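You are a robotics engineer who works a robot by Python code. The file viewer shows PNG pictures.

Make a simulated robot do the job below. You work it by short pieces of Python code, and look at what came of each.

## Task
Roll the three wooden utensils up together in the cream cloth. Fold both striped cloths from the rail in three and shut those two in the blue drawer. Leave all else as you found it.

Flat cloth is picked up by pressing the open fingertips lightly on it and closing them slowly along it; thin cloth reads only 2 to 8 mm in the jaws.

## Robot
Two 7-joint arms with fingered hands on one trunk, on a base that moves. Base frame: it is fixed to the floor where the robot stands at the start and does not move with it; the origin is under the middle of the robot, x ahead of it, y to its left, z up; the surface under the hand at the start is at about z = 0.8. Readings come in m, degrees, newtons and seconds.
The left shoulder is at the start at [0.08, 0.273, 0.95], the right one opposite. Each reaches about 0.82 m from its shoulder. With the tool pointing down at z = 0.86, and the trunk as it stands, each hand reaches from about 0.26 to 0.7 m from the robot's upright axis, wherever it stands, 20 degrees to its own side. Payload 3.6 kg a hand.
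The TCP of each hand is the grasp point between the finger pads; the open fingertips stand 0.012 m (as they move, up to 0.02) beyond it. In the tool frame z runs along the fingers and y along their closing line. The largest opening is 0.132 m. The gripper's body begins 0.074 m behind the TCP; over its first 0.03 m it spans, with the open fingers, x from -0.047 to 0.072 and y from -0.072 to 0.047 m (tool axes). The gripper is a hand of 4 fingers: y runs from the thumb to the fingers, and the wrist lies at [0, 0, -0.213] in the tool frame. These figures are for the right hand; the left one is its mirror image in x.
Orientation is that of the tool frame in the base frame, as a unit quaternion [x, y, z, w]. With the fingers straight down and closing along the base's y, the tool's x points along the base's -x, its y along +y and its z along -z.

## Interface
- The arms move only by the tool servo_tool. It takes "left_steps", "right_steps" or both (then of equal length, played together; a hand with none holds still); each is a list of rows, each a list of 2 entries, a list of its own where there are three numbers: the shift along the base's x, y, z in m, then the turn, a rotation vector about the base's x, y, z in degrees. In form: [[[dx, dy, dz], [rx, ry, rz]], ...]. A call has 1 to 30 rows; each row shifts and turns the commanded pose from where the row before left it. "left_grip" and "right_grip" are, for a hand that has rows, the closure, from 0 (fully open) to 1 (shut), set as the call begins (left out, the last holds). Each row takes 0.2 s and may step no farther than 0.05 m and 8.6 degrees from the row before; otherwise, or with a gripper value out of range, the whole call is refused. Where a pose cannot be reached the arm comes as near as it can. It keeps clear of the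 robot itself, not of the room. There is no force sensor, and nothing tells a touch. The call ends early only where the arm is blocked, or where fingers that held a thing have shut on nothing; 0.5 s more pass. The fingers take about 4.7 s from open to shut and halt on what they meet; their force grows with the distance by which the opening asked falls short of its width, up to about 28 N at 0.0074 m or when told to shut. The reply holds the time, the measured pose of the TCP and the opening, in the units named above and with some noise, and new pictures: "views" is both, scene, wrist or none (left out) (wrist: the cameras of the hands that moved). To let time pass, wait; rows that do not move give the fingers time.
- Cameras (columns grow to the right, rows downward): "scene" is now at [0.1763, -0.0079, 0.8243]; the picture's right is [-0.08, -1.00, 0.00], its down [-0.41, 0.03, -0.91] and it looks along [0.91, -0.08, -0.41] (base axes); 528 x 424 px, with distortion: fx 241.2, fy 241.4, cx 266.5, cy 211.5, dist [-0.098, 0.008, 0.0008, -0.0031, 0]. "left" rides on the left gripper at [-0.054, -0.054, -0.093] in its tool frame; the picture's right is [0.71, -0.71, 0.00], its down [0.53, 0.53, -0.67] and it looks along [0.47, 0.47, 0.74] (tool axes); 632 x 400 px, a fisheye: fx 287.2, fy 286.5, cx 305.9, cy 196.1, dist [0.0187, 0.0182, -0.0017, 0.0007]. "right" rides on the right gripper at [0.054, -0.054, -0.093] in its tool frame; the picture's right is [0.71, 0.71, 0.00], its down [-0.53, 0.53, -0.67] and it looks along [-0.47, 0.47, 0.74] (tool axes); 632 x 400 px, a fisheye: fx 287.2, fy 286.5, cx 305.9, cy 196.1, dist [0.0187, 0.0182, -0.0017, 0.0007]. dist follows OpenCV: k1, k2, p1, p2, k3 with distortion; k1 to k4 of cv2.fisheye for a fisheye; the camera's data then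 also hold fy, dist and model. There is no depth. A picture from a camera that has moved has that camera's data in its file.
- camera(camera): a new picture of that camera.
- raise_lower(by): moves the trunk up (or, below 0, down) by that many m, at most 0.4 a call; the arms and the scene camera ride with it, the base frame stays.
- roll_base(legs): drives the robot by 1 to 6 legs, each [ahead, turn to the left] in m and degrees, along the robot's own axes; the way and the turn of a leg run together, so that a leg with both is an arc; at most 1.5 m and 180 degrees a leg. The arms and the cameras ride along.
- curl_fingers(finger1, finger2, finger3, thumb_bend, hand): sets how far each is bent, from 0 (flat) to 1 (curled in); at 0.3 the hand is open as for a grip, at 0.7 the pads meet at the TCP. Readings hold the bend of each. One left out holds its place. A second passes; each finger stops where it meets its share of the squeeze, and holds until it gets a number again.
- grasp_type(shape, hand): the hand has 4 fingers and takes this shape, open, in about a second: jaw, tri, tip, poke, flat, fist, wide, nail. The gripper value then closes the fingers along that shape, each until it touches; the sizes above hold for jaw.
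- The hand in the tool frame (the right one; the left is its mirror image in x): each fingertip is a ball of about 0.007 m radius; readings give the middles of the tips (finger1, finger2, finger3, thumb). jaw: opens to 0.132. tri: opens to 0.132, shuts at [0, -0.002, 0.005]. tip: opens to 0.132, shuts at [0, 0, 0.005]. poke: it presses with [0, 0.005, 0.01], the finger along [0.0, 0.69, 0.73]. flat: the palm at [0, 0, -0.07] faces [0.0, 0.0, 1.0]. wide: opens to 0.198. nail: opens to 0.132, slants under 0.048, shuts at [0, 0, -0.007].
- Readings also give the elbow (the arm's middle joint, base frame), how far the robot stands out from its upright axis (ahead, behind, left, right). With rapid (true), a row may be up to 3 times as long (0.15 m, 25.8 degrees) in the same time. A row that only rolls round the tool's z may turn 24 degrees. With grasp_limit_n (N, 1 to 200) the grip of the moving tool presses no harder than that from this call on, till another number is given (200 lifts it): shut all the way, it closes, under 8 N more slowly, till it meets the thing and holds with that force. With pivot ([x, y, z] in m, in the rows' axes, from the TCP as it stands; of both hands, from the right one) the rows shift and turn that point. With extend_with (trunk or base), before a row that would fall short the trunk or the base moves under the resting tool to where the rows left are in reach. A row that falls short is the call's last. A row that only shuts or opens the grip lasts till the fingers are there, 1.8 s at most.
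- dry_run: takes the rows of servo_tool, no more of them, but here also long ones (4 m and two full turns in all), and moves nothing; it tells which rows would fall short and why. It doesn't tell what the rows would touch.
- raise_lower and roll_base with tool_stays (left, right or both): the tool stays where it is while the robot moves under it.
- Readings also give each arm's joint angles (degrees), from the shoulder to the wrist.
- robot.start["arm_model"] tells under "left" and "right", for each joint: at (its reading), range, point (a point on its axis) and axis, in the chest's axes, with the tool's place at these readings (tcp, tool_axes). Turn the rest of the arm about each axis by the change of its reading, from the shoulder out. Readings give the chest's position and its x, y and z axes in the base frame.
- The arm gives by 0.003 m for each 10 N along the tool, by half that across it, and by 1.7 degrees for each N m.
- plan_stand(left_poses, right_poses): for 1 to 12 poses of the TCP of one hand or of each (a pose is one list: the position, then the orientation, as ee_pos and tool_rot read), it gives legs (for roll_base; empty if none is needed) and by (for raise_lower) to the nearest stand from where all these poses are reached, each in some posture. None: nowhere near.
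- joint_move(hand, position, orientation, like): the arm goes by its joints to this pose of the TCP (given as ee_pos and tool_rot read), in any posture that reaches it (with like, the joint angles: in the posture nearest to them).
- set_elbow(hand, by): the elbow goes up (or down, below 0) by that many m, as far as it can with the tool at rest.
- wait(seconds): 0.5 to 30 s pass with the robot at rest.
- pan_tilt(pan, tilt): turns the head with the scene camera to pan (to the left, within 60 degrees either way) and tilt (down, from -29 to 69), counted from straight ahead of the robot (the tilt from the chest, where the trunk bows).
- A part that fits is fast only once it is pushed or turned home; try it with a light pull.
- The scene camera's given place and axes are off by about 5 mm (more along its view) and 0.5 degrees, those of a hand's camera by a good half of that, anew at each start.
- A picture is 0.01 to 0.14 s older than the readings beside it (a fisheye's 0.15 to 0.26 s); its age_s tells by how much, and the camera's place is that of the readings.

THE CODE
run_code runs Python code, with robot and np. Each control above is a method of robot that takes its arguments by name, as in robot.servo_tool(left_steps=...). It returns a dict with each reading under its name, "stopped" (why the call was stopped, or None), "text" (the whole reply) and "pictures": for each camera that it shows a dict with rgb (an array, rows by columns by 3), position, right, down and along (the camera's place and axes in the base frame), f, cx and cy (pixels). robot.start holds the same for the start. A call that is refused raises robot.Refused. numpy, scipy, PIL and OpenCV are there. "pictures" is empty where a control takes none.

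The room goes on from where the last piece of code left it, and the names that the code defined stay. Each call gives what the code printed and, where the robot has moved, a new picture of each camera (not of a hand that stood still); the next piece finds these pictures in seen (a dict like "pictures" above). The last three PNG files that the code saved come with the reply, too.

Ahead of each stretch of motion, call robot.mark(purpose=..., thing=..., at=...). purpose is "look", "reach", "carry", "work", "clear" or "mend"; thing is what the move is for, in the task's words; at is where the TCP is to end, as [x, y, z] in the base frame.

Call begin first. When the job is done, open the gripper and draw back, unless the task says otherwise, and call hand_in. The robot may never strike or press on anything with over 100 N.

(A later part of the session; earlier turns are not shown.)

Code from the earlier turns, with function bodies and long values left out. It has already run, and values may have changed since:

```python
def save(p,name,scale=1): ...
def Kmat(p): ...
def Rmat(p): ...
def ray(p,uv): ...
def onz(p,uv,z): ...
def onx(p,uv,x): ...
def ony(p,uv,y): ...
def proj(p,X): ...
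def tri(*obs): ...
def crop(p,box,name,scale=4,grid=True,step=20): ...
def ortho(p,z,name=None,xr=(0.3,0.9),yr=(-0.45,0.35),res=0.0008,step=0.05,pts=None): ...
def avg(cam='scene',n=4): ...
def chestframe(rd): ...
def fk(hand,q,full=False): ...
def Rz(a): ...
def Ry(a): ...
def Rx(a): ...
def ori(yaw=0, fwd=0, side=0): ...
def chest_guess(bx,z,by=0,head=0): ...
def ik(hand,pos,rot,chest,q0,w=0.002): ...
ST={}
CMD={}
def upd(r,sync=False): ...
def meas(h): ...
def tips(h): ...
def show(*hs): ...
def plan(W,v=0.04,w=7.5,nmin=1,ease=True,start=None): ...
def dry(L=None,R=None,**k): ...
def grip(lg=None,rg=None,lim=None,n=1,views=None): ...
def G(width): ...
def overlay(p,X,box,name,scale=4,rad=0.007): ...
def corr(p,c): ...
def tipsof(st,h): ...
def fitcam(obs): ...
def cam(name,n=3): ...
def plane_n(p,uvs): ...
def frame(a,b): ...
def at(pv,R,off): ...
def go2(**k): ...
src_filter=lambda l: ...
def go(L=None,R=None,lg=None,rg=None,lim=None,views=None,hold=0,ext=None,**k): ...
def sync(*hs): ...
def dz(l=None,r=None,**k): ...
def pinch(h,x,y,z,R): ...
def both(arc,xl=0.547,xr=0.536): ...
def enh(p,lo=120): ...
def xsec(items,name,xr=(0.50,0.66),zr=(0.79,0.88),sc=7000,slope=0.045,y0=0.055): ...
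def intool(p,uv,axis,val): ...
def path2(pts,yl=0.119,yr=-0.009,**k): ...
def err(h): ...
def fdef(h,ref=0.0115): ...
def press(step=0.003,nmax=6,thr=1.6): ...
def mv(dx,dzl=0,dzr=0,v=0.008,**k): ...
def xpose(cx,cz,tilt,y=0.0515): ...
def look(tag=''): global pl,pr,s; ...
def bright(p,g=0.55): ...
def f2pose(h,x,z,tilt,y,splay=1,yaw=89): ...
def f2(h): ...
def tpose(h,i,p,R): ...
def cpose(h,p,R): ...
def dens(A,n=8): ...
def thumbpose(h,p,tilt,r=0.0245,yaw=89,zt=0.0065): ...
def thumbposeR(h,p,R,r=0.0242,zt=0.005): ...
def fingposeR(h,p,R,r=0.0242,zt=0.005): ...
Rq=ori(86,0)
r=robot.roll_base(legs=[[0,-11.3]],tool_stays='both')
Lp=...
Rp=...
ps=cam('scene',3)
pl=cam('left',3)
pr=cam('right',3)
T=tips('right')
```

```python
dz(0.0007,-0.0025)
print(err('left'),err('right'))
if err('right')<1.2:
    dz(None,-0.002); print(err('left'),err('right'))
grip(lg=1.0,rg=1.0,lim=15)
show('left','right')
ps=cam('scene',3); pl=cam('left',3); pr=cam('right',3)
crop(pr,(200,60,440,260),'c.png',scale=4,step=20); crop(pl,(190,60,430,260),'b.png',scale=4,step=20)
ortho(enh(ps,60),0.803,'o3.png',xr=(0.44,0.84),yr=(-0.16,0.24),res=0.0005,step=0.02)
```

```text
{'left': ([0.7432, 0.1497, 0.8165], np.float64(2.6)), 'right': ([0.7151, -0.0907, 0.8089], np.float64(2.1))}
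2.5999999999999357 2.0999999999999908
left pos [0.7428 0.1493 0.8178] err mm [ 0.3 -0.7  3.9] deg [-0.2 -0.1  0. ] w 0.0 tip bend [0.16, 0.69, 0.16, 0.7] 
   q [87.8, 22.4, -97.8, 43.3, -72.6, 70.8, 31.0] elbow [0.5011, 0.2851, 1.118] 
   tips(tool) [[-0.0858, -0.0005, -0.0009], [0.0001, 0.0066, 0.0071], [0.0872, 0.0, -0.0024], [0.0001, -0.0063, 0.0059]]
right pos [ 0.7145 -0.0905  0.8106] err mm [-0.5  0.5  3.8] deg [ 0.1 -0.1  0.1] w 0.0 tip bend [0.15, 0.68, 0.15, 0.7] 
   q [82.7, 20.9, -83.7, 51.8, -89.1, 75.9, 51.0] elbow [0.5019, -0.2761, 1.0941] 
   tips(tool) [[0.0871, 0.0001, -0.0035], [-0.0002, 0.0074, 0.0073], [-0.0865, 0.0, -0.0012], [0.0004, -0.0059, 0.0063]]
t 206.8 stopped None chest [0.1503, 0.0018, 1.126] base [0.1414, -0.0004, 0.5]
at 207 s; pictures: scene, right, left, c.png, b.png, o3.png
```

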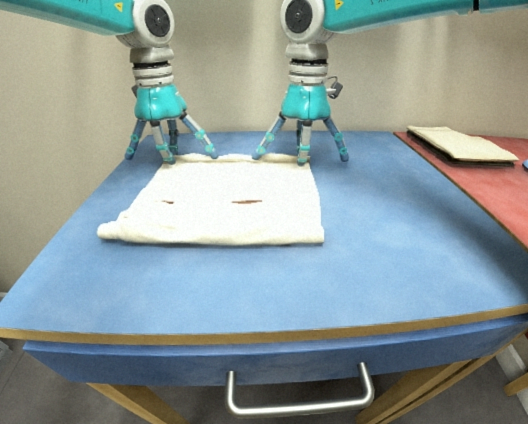

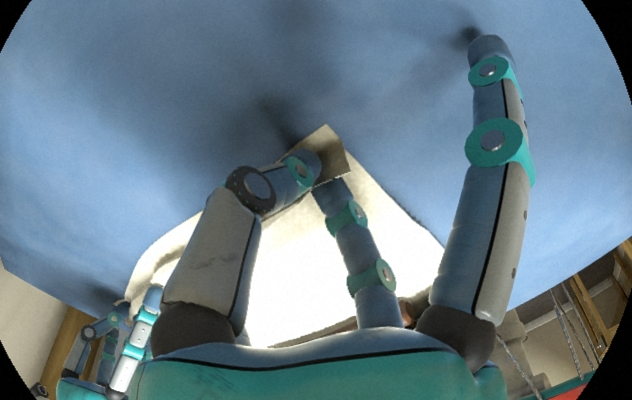

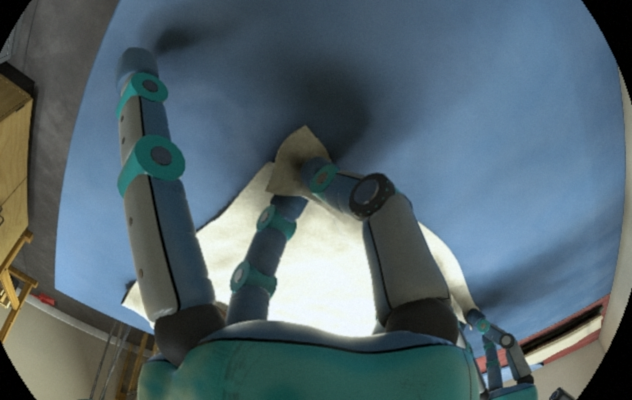

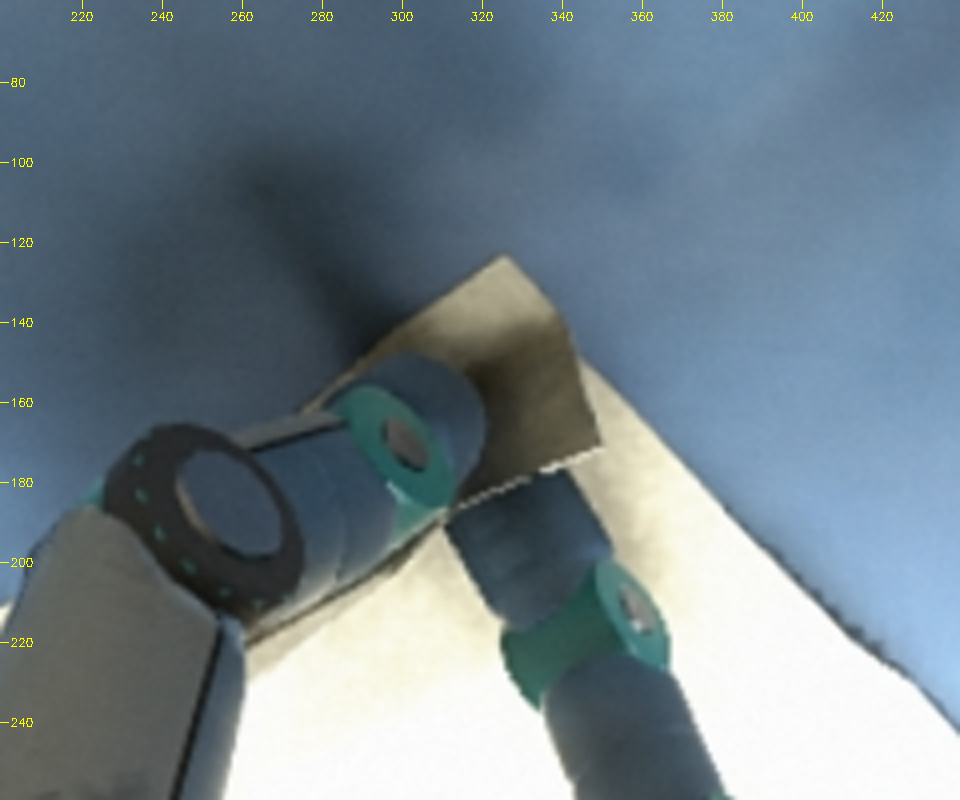

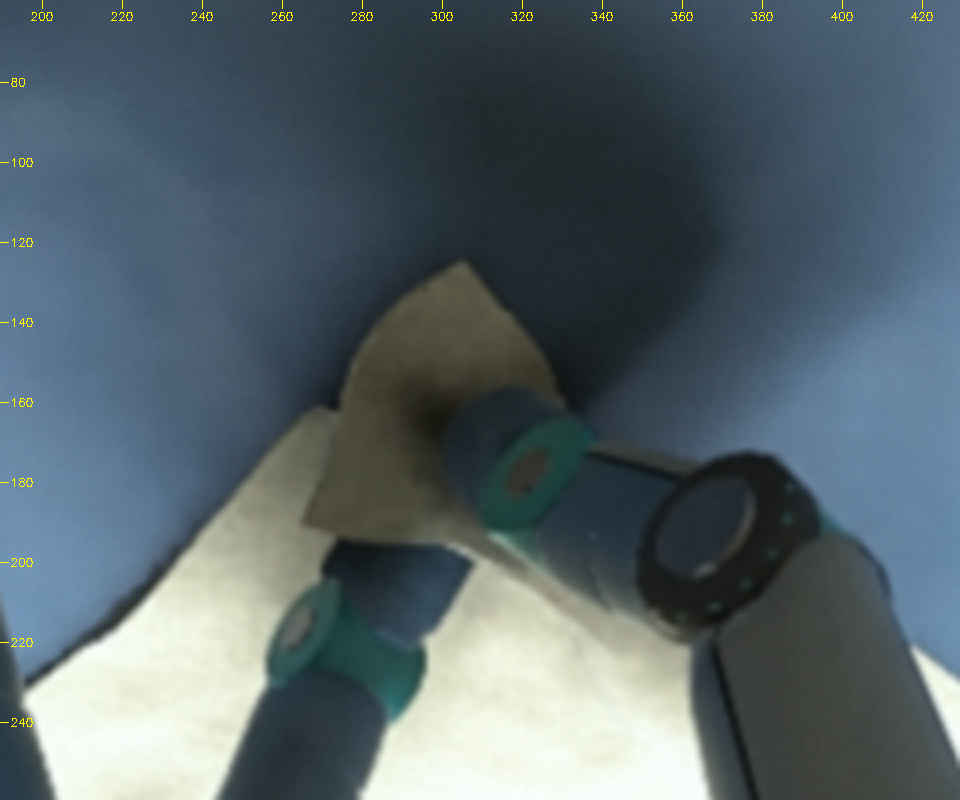

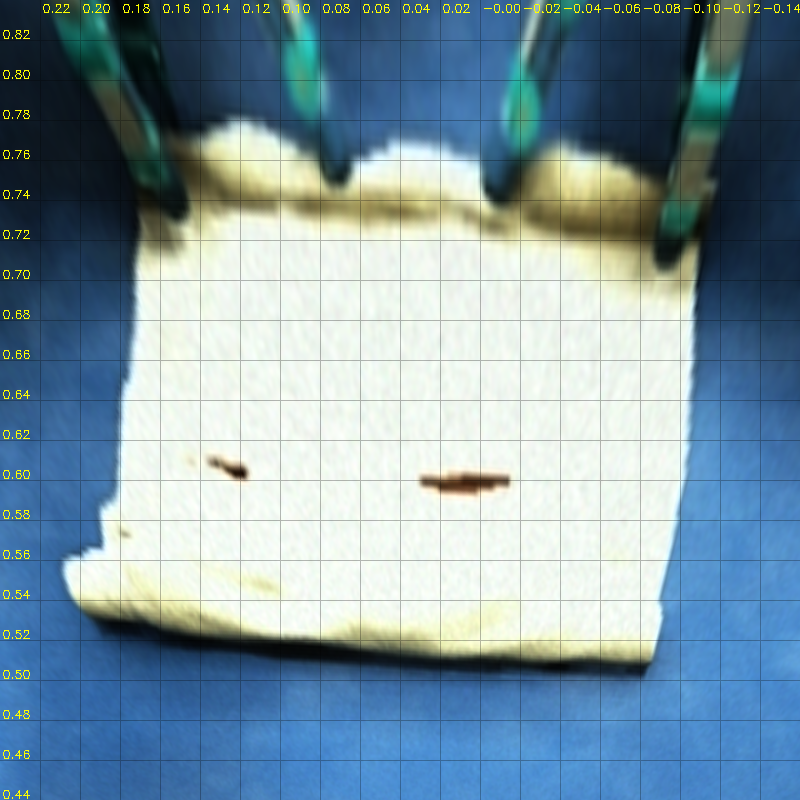

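```python
print([onz(ps,uv,0.823).round(4).tolist() for uv in [(168,201.5),(247,201)]])
u=np.array([np.cos(np.radians(-4.5)),np.sin(np.radians(-4.5)),0])
gL=np.array([0.7428,0.1493,0]); gR=np.array([0.7145,-0.0905,0])
LL=0.160; LR=0.151   # free length from the bottom of the muddler to the tips
def arcpt(h,ang,slack,r=0.0125):
    g=gL if h=='left' else gR; Ln=LL if h=='left' else LR
    a=np.radians(ang); rest=Ln-r*a-slack
    px=r*np.sin(a)+rest*np.cos(a); pz=0.8145-r*np.cos(a)+rest*np.sin(a)
    return g+u*(px-Ln)+[0,0,pz+0.006]
angs=[(20,0.012),(45,0.016),(70,0.012),(92,0.007)]
Lp=[cpose('left',arcpt('left',a,s),Rq) for a,s in angs]; Rp=[cpose('right',arcpt('right',a,s),Rq) for a,s in angs]
print([p[0].round(3).tolist() for p in Lp],[p[0].round(3).tolist() for p in Rp])
print(dry(L=Lp,R=Rp)['text'][:60])
robot.mark(purpose='work',thing='cream cloth (wrap it round the utensils)',at=Lp[-1][0].tolist())
go(L=Lp,R=Rp,v=0.02,w=6)
ps=cam('scene',3); pl=cam('left',3); pr=cam('right',3)
crop(enh(ps,100),(70,40,370,280),'a.png',scale=4,step=20)
```

```text
[[0.5775, 0.1128, 0.823], [0.5715, 0.006, 0.823]]
[[0.722, 0.151, 0.863], [0.687, 0.154, 0.912], [0.64, 0.157, 0.946], [0.591, 0.161, 0.959]] [[0.694, -0.089, 0.856], [0.661, -0.086, 0.901], [0.618, -0.083, 0.933], [0.572, -0.079, 0.946]]
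rows 8 every row is in reach
left fingertips at the last pose, as now bent (base frame): [[0.597, 0.246, 0.958], [0.585, 0.162, 0.951], [0.585, 0.082, 0.957], [0.597, 0.161, 0.952]]
right fingertips at the last pose, as now bent (base frame): [[0.567, -0.158, 0.944], [0.566, -0.079, 0.939], [0.578, 0.003, 0.945], [0.579, -0.08, 0.939]]
every row is in reach
left fingertips at the last pose, as n
at 211 s; pictures: scene, right, left, a.png
```

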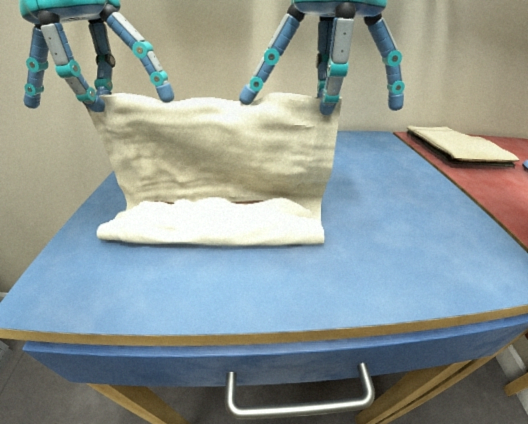

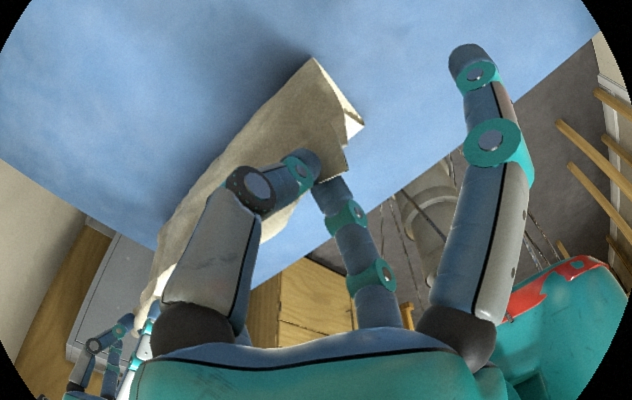

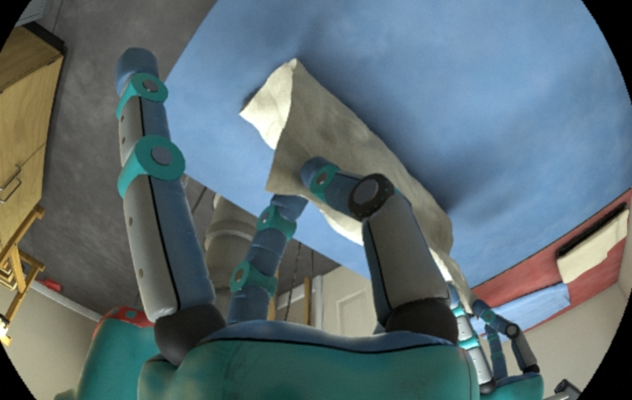

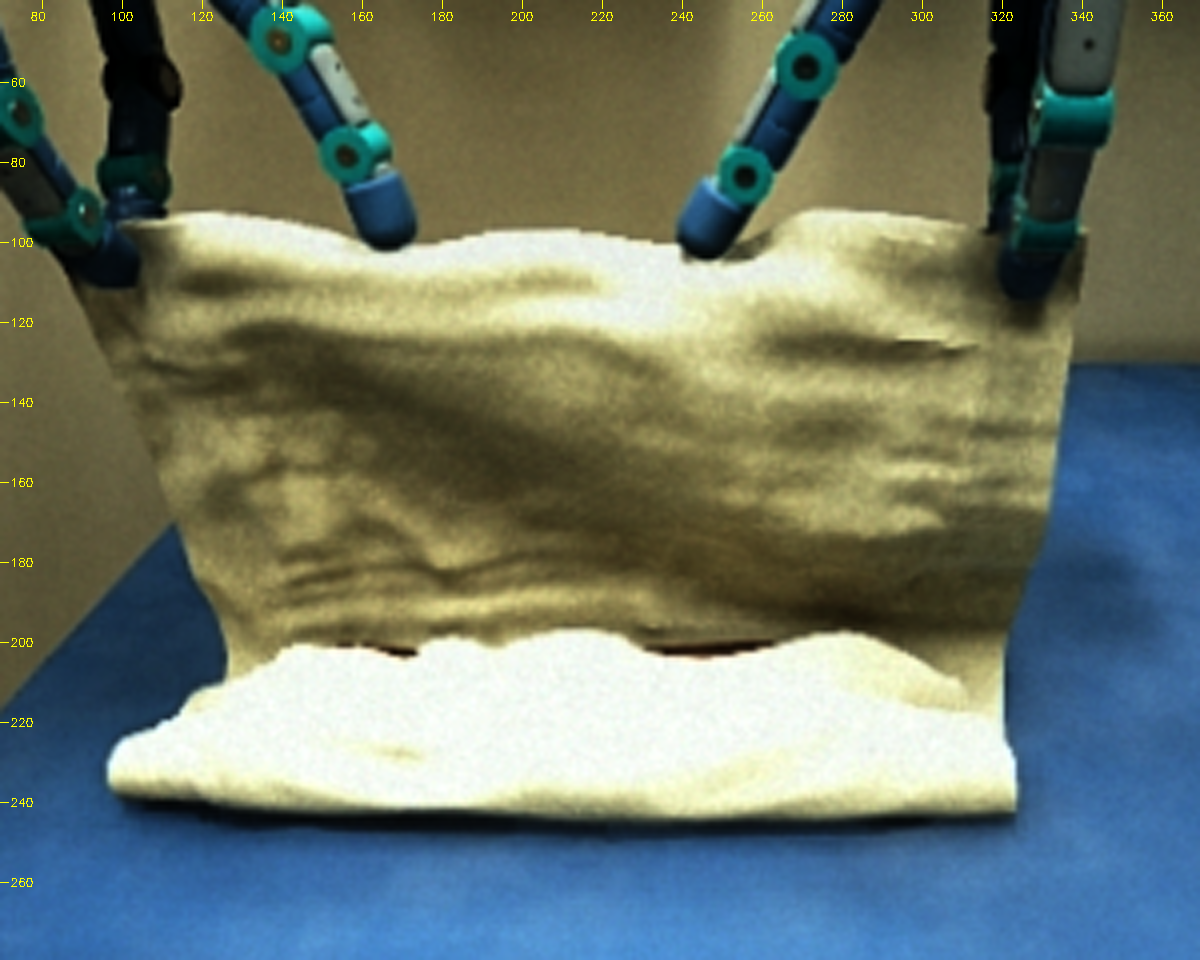

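```python
ortho(pl,0.812,'o.png',xr=(0.46,0.70),yr=(-0.12,0.24),res=0.0004,step=0.02)
ortho(pr,0.808,'o2.png',xr=(0.46,0.70),yr=(-0.12,0.24),res=0.0004,step=0.02)
```

```text
at 211 s; pictures: o.png, o2.png
```

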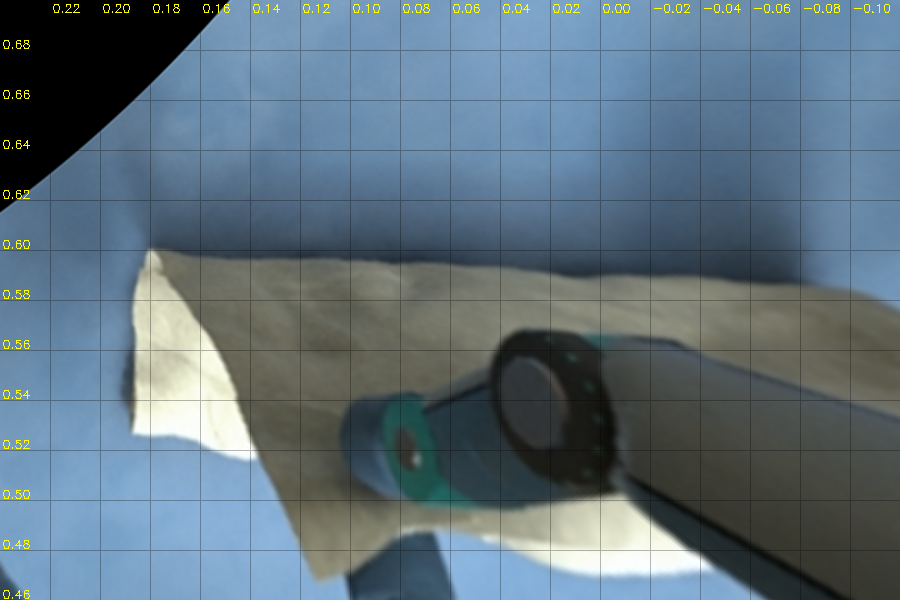

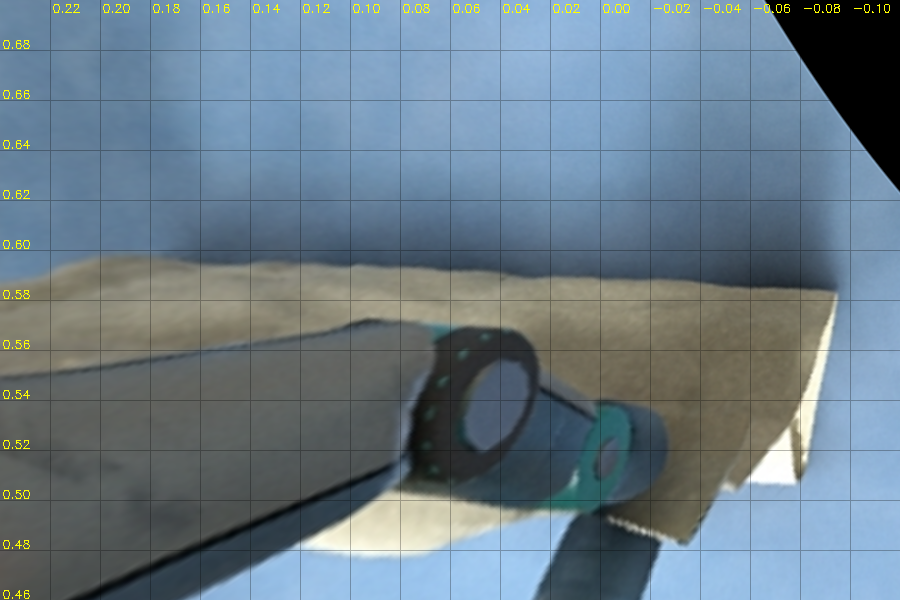

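```python
angs=[(115,0.004),(140,0.003),(162,0.002),(183,0.001)]
tl=[2,5,8,10]
Lp=[cpose('left',arcpt('left',a,s),ori(86,t)) for (a,s),t in zip(angs,tl)]; Rp=[cpose('right',arcpt('right',a,s),ori(86,t)) for (a,s),t in zip(angs,tl)]
print([p[0].round(3).tolist() for p in Lp],[p[0].round(3).tolist() for p in Rp])
d=dry(L=Lp,R=Rp)['text']; print(d[:200])
```

```text
[[0.539, 0.165, 0.949], [0.494, 0.169, 0.916], [0.47, 0.171, 0.875], [0.463, 0.171, 0.832]] [[0.524, -0.075, 0.937], [0.482, -0.072, 0.907], [0.459, -0.07, 0.868], [0.453, -0.07, 0.828]]
rows 7 every row is in reach
left fingertips at the last pose, as now bent (base frame): [[0.469, 0.256, 0.832], [0.457, 0.172, 0.823], [0.459, 0.097, 0.826], [0.47, 0.171, 0.825]]
right fingertips at the last pose, as now bent (base frame): [[0.449, -0.146, 0.825], [0.448, -0.069, 0.82], [0.459, 0.013, 0.829], [0.461, -0.07, 0.823]]
every row is in reach
left fingertips at the last pose, as now bent (base frame): [[0.469, 0.256, 0.832], [0.457, 0.172, 0.823], [0.459, 0.097, 0.826], [0.47, 0.171, 0.825]]
right fingertips at the la
at 211 s; pictures: scene
```

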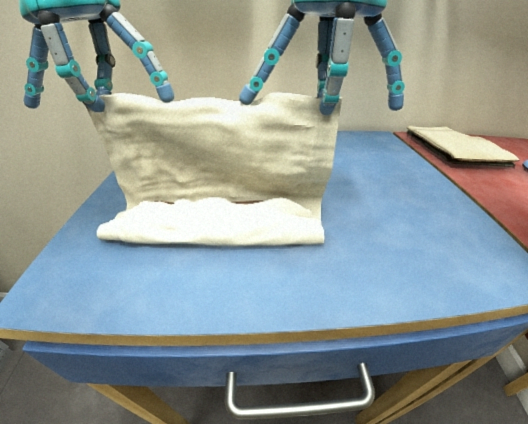

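```python
angs=[(115,0.004),(140,0.004),(162,0.004),(184,0.004)]
Lp=[cpose('left',arcpt('left',a,s),ori(86,t)) for (a,s),t in zip(angs,tl)]; Rp=[cpose('right',arcpt('right',a,s),ori(86,t)) for (a,s),t in zip(angs,tl)]
robot.mark(purpose='work',thing='cream cloth (wrap it round the utensils)',at=Lp[-1][0].tolist())
go(L=Lp,R=Rp,v=0.018,w=6)
ps=cam('scene',3); pl=cam('left',3); pr=cam('right',3)
crop(enh(ps,100),(30,120,400,340),'a.png',scale=3,step=20)
ortho(pl,0.815,'o.png',xr=(0.40,0.66),yr=(-0.12,0.24),res=0.0004,step=0.02)
ortho(pr,0.811,'o2.png',xr=(0.40,0.66),yr=(-0.12,0.24),res=0.0004,step=0.02)
```

```text
at 214 s; pictures: scene, right, left, a.png, o.png, o2.png
```

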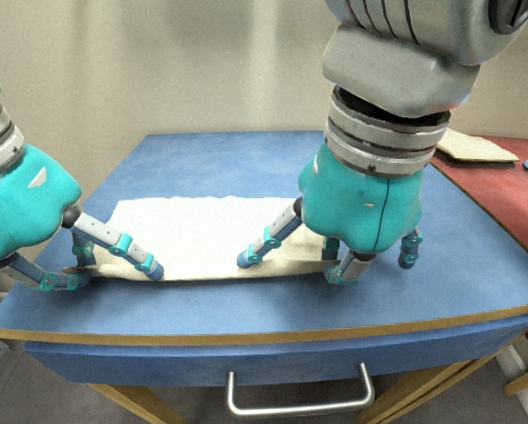

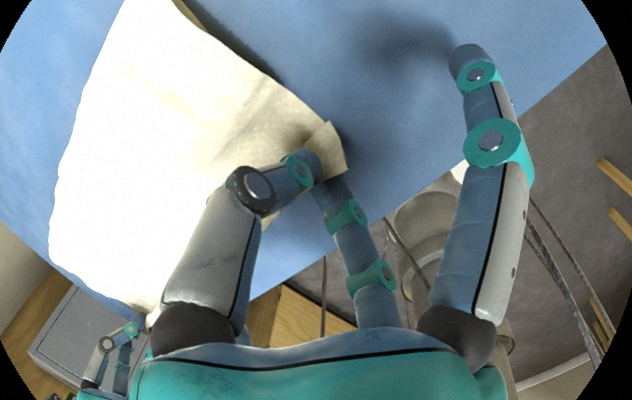

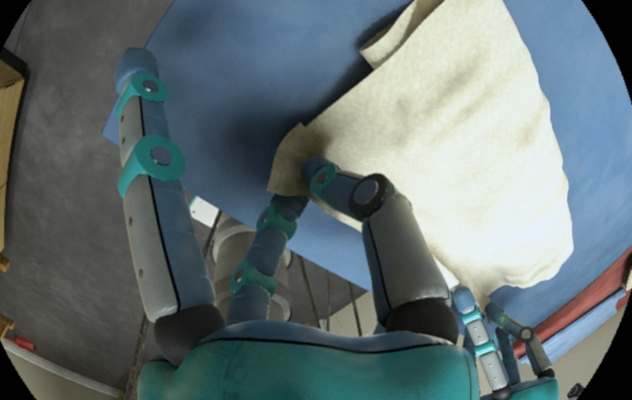

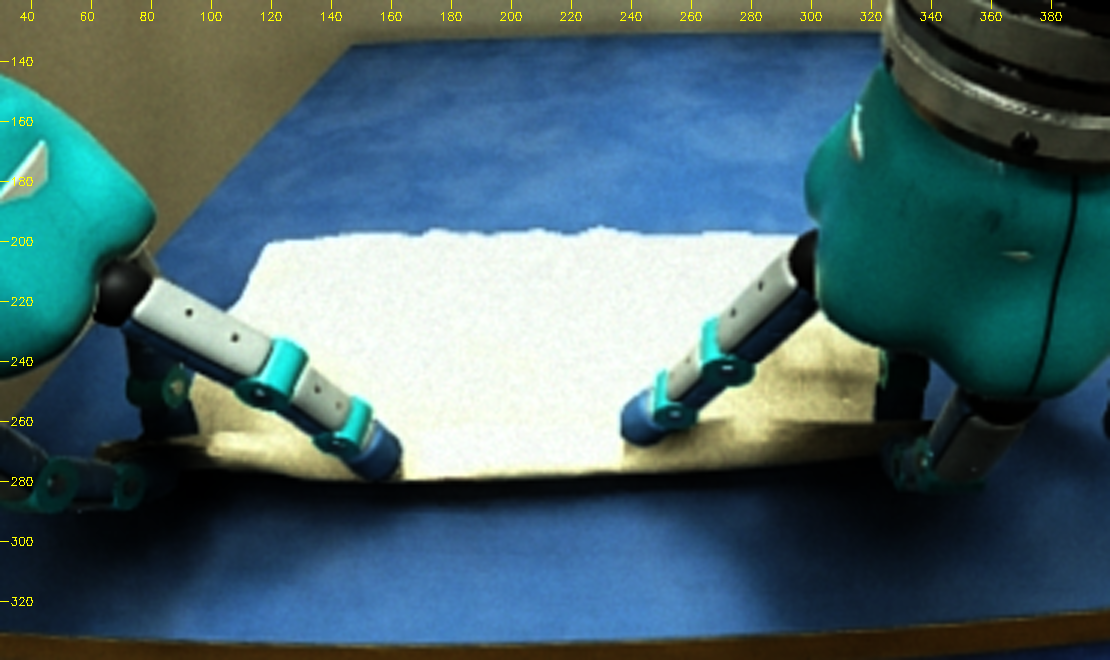

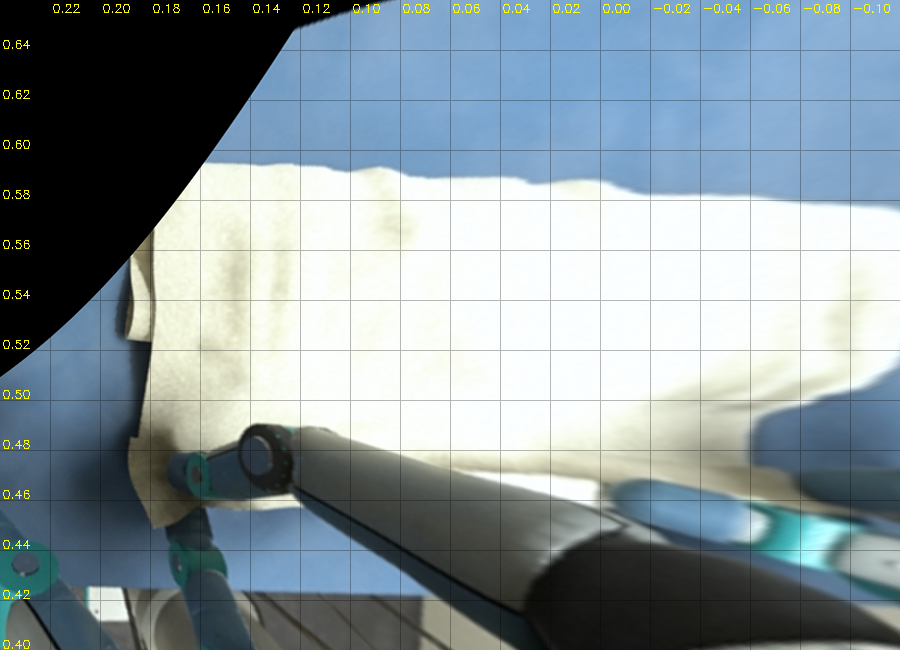

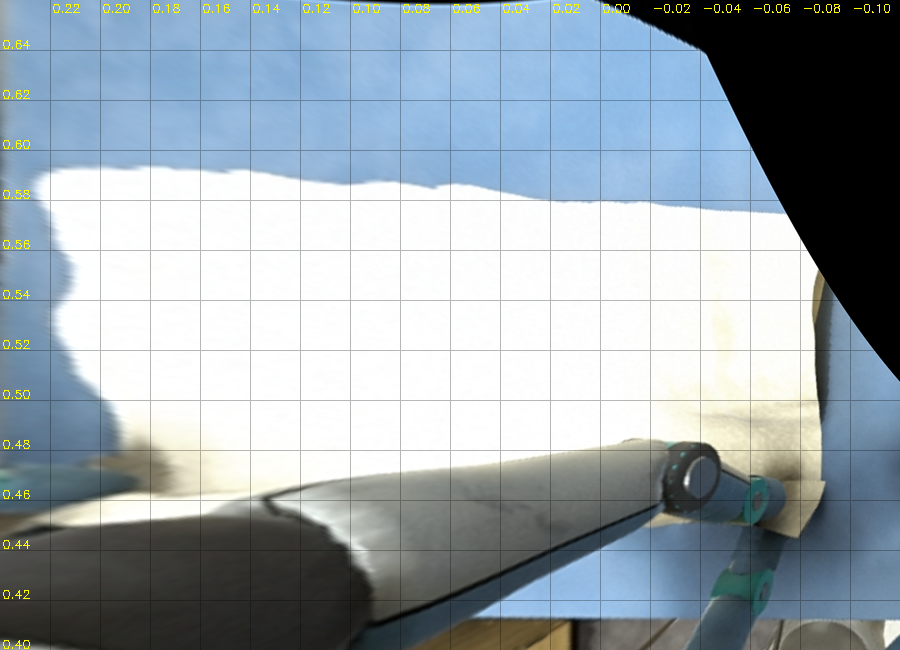

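```python
def run2(pts,yl=0.110,yr=-0.016,skew=0.004,**k):
    # x at the middle of the row; the row is skewed by about -3.6 degrees
    return dict(L=[f2pose('left',x+skew,z,t,yl-0.063*(x-0.535),yaw=86.4,**k) for x,z,t in pts],R=[f2pose('right',x-skew,z,t,yr-0.063*(x-0.535),yaw=86.4,**k) for x,z,t in pts])
for pts in ([(0.535,0.87,30),(0.535,0.835,48)],[(0.6,0.87,30),(0.68,0.835,54)],[(0.6,0.87,30),(0.83,0.835,54)]):
    print(dry(**run2(pts))['text'][:700]); print()
```

```text
rows 7 every row is in reach
left fingertips at the last pose, as now bent (base frame): [[0.547, 0.194, 0.849], [0.544, 0.11, 0.837], [0.543, 0.035, 0.842], [0.552, 0.109, 0.846]]
right fingertips at the last pose, as now bent (base frame): [[0.535, -0.093, 0.836], [0.536, -0.016, 0.833], [0.54, 0.066, 0.848], [0.545, -0.017, 0.843]]
every row is in reach
left fingertips at the last pose, as now bent (base frame): [[0.547, 0.194, 0.849], [0.544, 0.11, 0.837], [0.543, 0.035, 0.842], [0.552, 0.109, 0.846]]
right fingertips at the last pose, as now bent (base frame): [[0.535, -0.093, 0.836], [0.536, -0.016, 0.833], [0.54, 0.066, 0.848], [0.545, -0.017, 0.843]]

rows 9 every row is in reach
left fingertips at the last pose, as now bent (base frame): [[0.69, 0.185, 0.849], [0.689, 0.101, 0.838], [0.687, 0.026, 0.842], [0.696, 0.1, 0.847]]
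right fingertips at the last pose, as now bent (base frame): [[0.679, -0.102, 0.836], [0.681, -0.025, 0.834], [0.683, 0.057, 0.849], [0.688, -0.026, 0.844]]
every row is in reach
left fingertips at the last pose, as now bent (base frame): [[0.69, 0.185, 0.849], [0.689, 0.101, 0.838], [0.687, 0.026, 0.842], [0.696, 0.1, 0.847]]
right fingertips at the last pose, as now bent (base frame): [[0.679, -0.102, 0.836], [0.681, -0.025, 0.834], [0.683, 0.057, 0.849], [0.688, -0.026, 0.844]]

rows 12 every row is in reach
left fingertips at the last pose, as now bent (base frame): [[0.84, 0.176, 0.85], [0.839, 0.091, 0.838], [0.837, 0.016, 0.842], [0.846, 0.091, 0.847]]
right fingertips at the last pose, as now bent (base frame): [[0.829, -0.111, 0.836], [0.831, -0.035, 0.834], [0.833, 0.047, 0.849], [0.839, -0.036, 0.844]]
every row is in reach
left fingertips at the last pose, as now bent (base frame): [[0.84, 0.176, 0.85], [0.839, 0.091, 0.838], [0.837, 0.016, 0.842], [0.846, 0.091, 0.847]]
right fingertips at the last pose, as now bent (base frame): [[0.829, -0.111, 0.836], [0.831, -0.035, 0.834], [0.833, 0.047, 0.849], [0.839, -0.036, 0.844]]
at 214 s; pictures: scene
```

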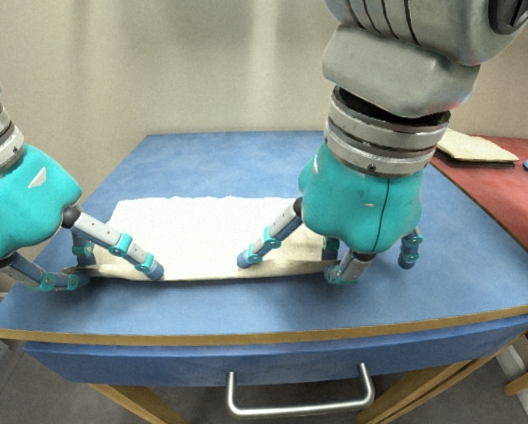

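```python
pL=arcpt('left',184,0.004); pR=arcpt('right',184,0.004)
Lp=[cpose('left',pL+[0.002,0,0.005],ori(86,14)),cpose('left',pL+[0.012,-0.002,0.028],ori(86,18)),cpose('left',(0.515,0.158,0.872),ori(86.4,26))]
Rp=[cpose('right',pR+[0.002,0,0.005],ori(86,12)),cpose('right',pR+[0.014,0.002,0.030],ori(86,15)),cpose('right',(0.515,-0.060,0.872),ori(86.4,26))]
print(dry(L=Lp,R=Rp)['text'][:60])
robot.mark(purpose='clear',thing='cream cloth',at=Lp[-1][0].tolist())
go(L=Lp,R=Rp,lg=G(0.025),rg=G(0.025),v=[0.002,0.012,0.02],w=5)
ps=cam('scene',3); pl=cam('left',3); pr=cam('right',3)
crop(enh(ps,100),(30,120,400,340),'a.png',scale=3,step=20)
```

```text
rows 5 every row is in reach
left fingertips at the last pose, as now bent (base frame): [[0.518, 0.243, 0.878], [0.51, 0.158, 0.867], [0.51, 0.083, 0.871], [0.521, 0.158, 0.872]]
right fingertips at the last pose, as now bent (base frame): [[0.51, -0.136, 0.868], [0.51, -0.059, 0.864], [0.518, 0.023, 0.874], [0.522, -0.06, 0.869]]
every row is in reach
left fingertips at the last pose, as n
at 216 s; pictures: scene, right, left, a.png
```

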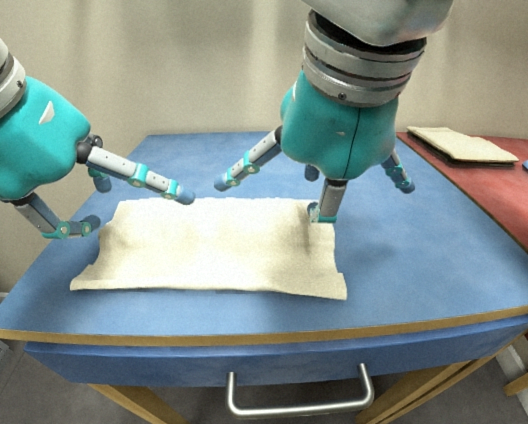

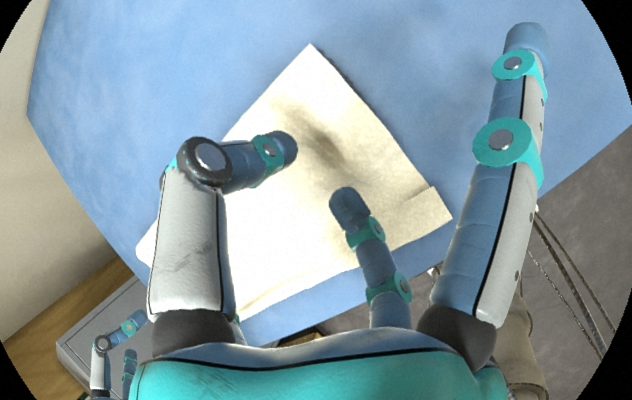

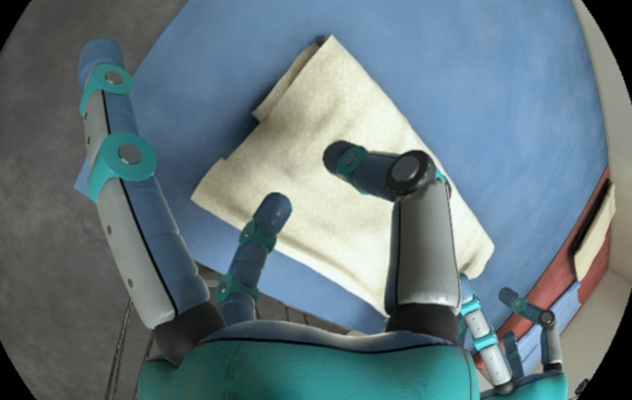

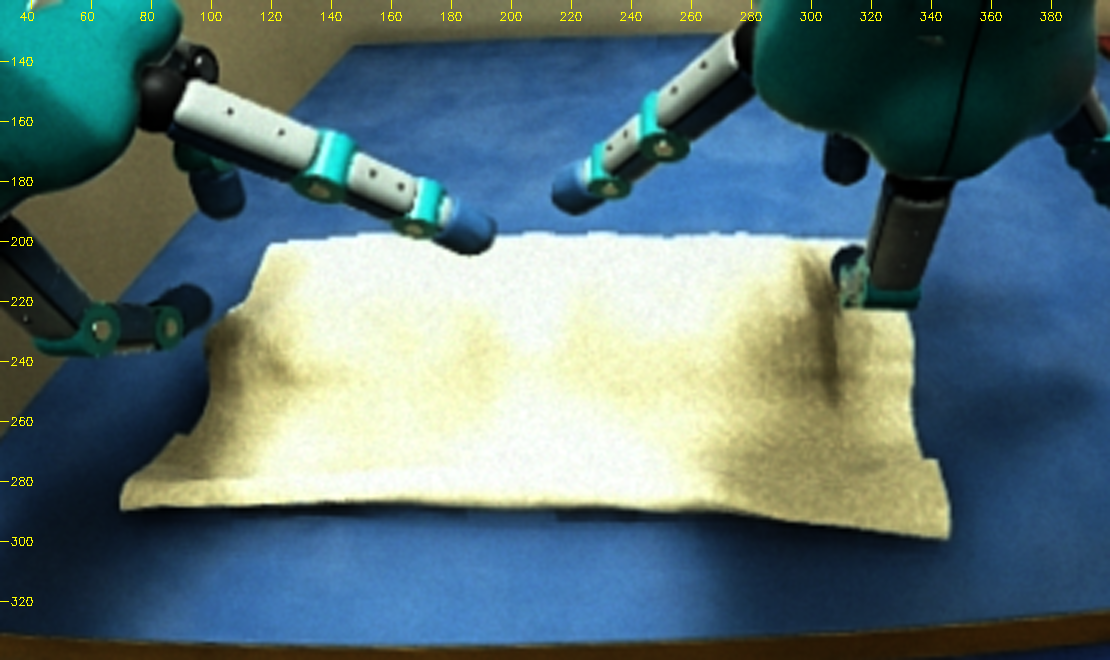

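```python
robot.mark(purpose='reach',thing='cream cloth (roll)',at=[0.54,0.11,0.84])
upd(robot.curl_fingers(finger1=0.55,finger2=0.67,finger3=0.55,thumb_bend=0.42,hand='left'))
upd(robot.curl_fingers(finger1=0.55,finger2=0.67,finger3=0.55,thumb_bend=0.42,hand='right'))
print(ST['left_bend'],ST['right_bend'])
W=run2([(0.532,0.856,40),(0.535,0.842,44)])
go(**W,v=[0.012,0.008],w=4)
show('left','right')
print([(f2(h),round(fdef(h),1),round(err(h),1)) for h in('left','right')])
```

```text
[0.47, 0.67, 0.47, 0.43] [0.33, 0.67, 0.34, 0.44]
left pos [0.5439 0.11   0.8531] err mm [-0.1  0.5 -0.3] deg [-0.2 -0.1 -0. ] w 0.0468 fingers bend [0.55, 0.67, 0.55, 0.43] 
   q [95.0, 32.9, -111.0, 132.1, -148.2, 85.7, 130.8] elbow [0.4968, 0.3309, 1.1678] 
   tips(tool) [[-0.0321, 0.0007, 0.0056], [0.0, 0.0125, 0.004], [0.0312, 0.0005, 0.0058], [0.0003, -0.0536, 0.0059]]
right pos [ 0.5365 -0.0164  0.8491] err mm [ 0.5  0.5 -0.2] deg [-0.1  0.2  0. ] w 0.0599 fingers bend [0.41, 0.67, 0.47, 0.44] 
   q [90.8, 18.8, -100.8, 120.0, -142.0, 92.7, 133.6] elbow [0.5049, -0.2539, 1.1259] 
   tips(tool) [[0.0528, -0.0003, 0.0116], [-0.0001, 0.0105, 0.0049], [-0.0434, 0.0001, 0.0107], [-0.0004, -0.0511, 0.0058]]
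t 221.1 stopped None chest [0.1516, 0.0018, 1.1254] base [0.1414, -0.0004, 0.5]
[(array([0.5377, 0.1105, 0.8415]), -1.0, np.float64(-0.3)), (array([ 0.5323, -0.0155,  0.8423]), 1.0, np.float64(-0.2))]
at 221 s; pictures: scene, right, left
```

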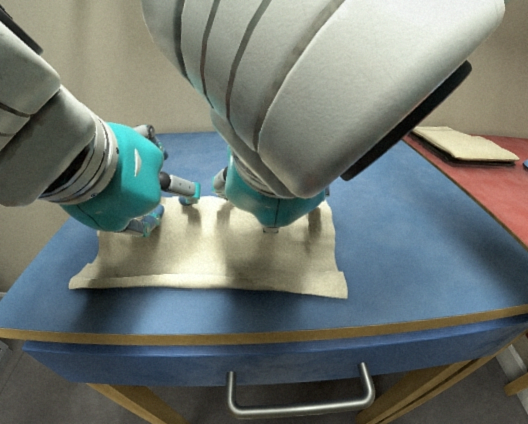

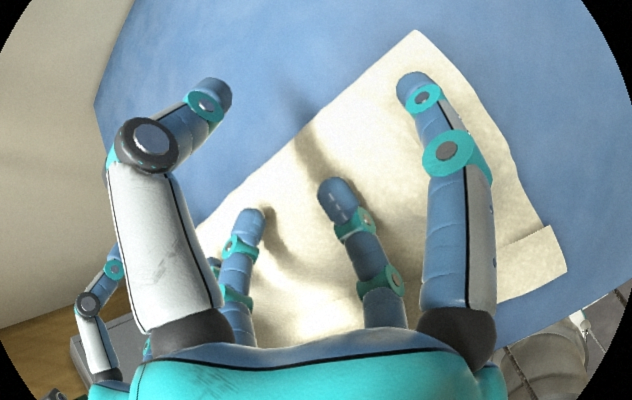

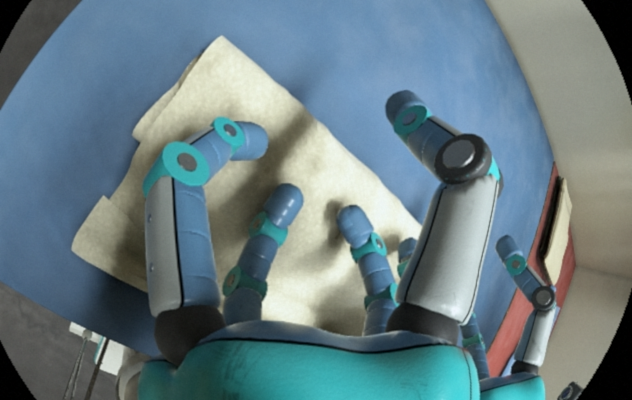

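```python
robot.mark(purpose='work',thing='cream cloth (roll it up)',at=[0.69,0.10,0.845])
W=run2([(0.535,0.834,47)]); go(**W,v=0.005,w=3,hold=1)
print([(f2(h),round(fdef(h),1),round(err(h),1),ST[h+'_bend']) for h in('left','right')])
pl=cam('left',3); pr=cam('right',3)
```

```text
[(array([0.5374, 0.11  , 0.8328]), -1.0, np.float64(-0.9), [0.55, 0.67, 0.55, 0.43]), (array([ 0.5329, -0.0155,  0.8343]), 1.0, np.float64(-0.3), [0.46, 0.67, 0.55, 0.44])]
at 223 s; pictures: scene, right, left
```

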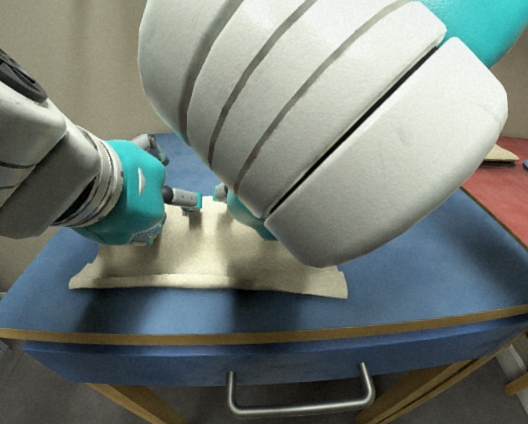

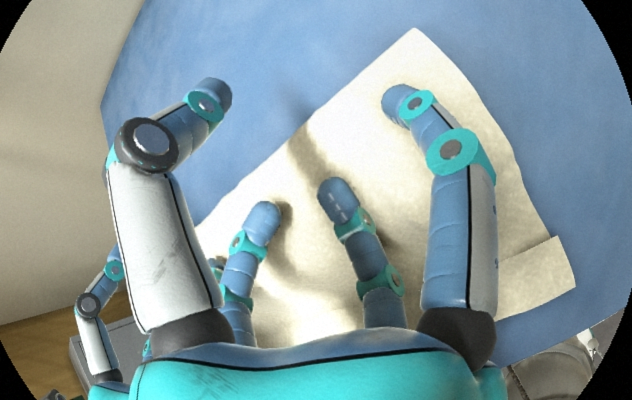

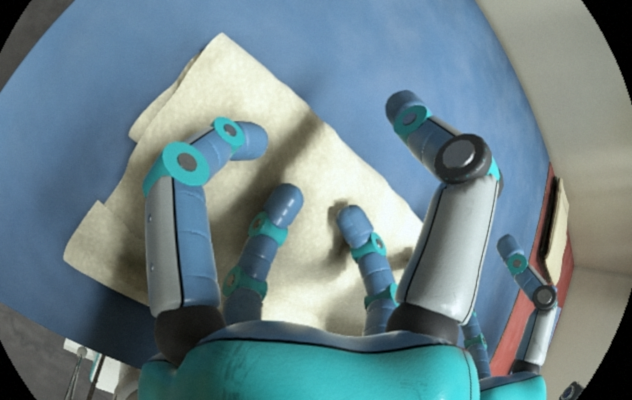

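```python
REF={'left':0.0125,'right':0.0105}
def st(): 
    s=[(f2(h).tolist(),round((REF[h]-ST[h+'_fingertips'][1][1])*1000,1),round(float(err(h)),1),ST[h+'_bend'][1]) for h in('left','right')]
    print(s); return s
for i in range(3):
    s=st()
    need=[(x[1]+x[2])<1.3 for x in s]
    if not any(need): break
    dz(-0.003 if need[0] else None,-0.003 if need[1] else None)
st()
pl=cam('left',3); pr=cam('right',3)
def topview(tag='o',xr=(0.42,0.72),z=0.815):
    ortho(pl,z,tag+'1.png',xr=xr,yr=(-0.12,0.22),res=0.0005,step=0.02)
    ortho(pr,z-0.004,tag+'2.png',xr=xr,yr=(-0.12,0.22),res=0.0005,step=0.02)
topview()
```

```text
[([0.5374, 0.11, 0.8328], 0.0, -0.9, 0.67), ([0.5329, -0.0155, 0.8343], 0.0, -0.3, 0.67)]
{'left': ([0.5426, 0.1094, 0.8423], np.float64(-0.3)), 'right': ([0.5359, -0.0165, 0.8386], np.float64(0.0))}
[([0.537, 0.11, 0.8304], 0.0, -0.3, 0.67), ([0.5324, -0.0156, 0.8316], 0.0, 0.0, 0.67)]
{'left': ([0.5423, 0.1096, 0.8393], np.float64(-0.3)), 'right': ([0.5356, -0.0165, 0.8363], np.float64(0.7))}
[([0.5384, 0.1103, 0.8285], 1.9, -0.3, 0.69), ([0.5319, -0.0159, 0.8315], 1.5, 0.7, 0.69)]
[([0.5384, 0.1103, 0.8285], 1.9, -0.3, 0.69), ([0.5319, -0.0159, 0.8315], 1.5, 0.7, 0.69)]
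at 224 s; pictures: scene, right, left, o1.png, o2.png
```

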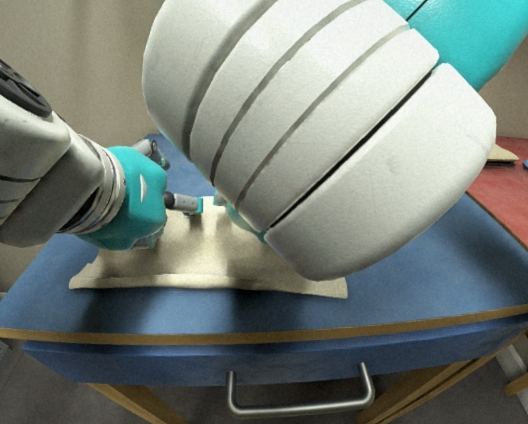

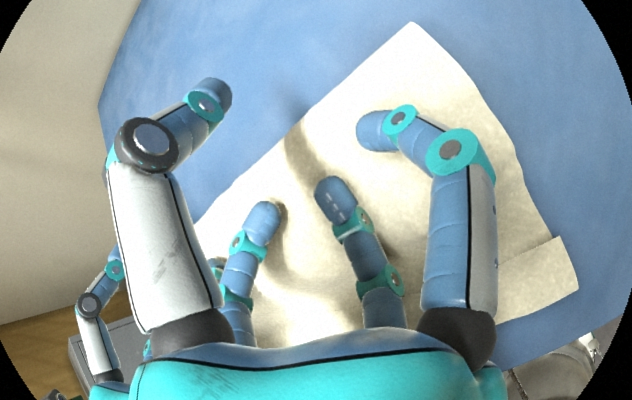

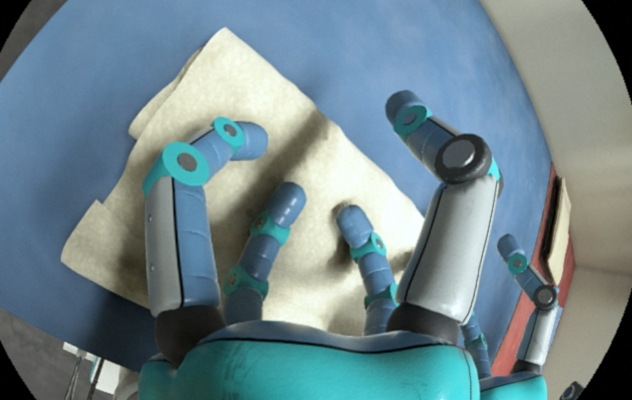

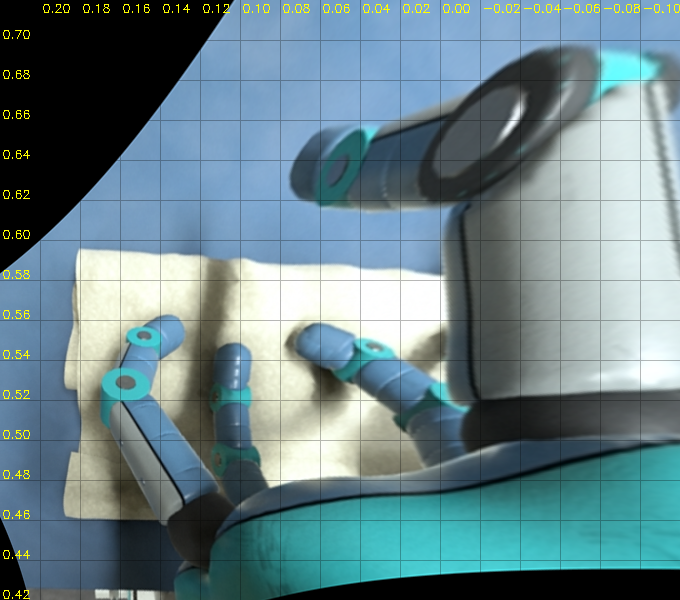

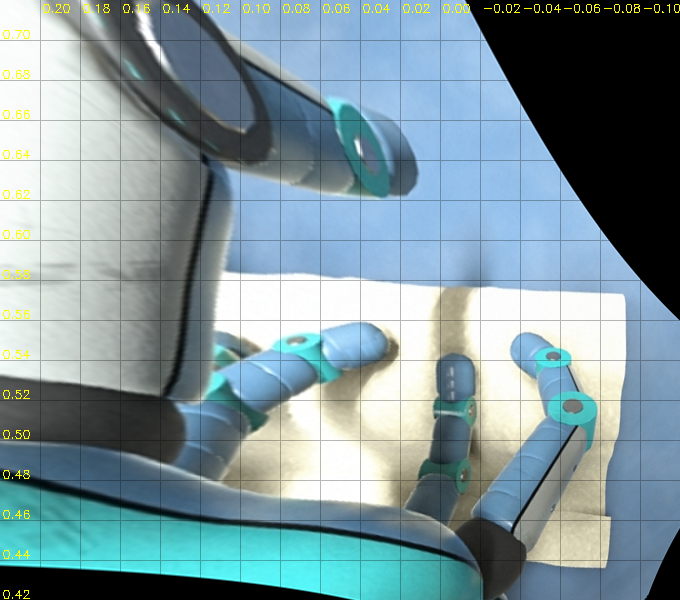

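```python
U=np.array([np.cos(np.radians(-3.6)),np.sin(np.radians(-3.6)),0])
def stroke(dl,dr=None,zl=0,zr=None,dt=0,v=0.008):
    dr=dl if dr is None else dr; zr=zl if zr is None else zr
    W={}
    for h,d,z in(('left',dl,zl),('right',dr,zr)):
        p,R=CMD[h]; R2=Ry(-dt)*R; off=np.array([0,0.0125,-0.008])
        W[h]=[(p+R.apply(off)-R2.apply(off)+U*d+[0,0,z],R2)]
    go(L=W['left'],R=W['right'],v=v,w=3); st()
print((Ry(-5)*ori(89,45)).apply([0,0,1]),ori(89,50).apply([0,0,1]))
stroke(0.05,zl=-0.0005,dt=3)
pl=cam('left',3); pr=cam('right',3); topview()
```

```text
[ 0.766   0.     -0.6428] [ 0.766  -0.     -0.6428]
[([0.5905, 0.1064, 0.8337], 6.8, 0.3, 0.71), ([0.5827, -0.019, 0.8343], 3.9, 1.5, 0.71)]
at 226 s; pictures: scene, right, left, o1.png, o2.png
```

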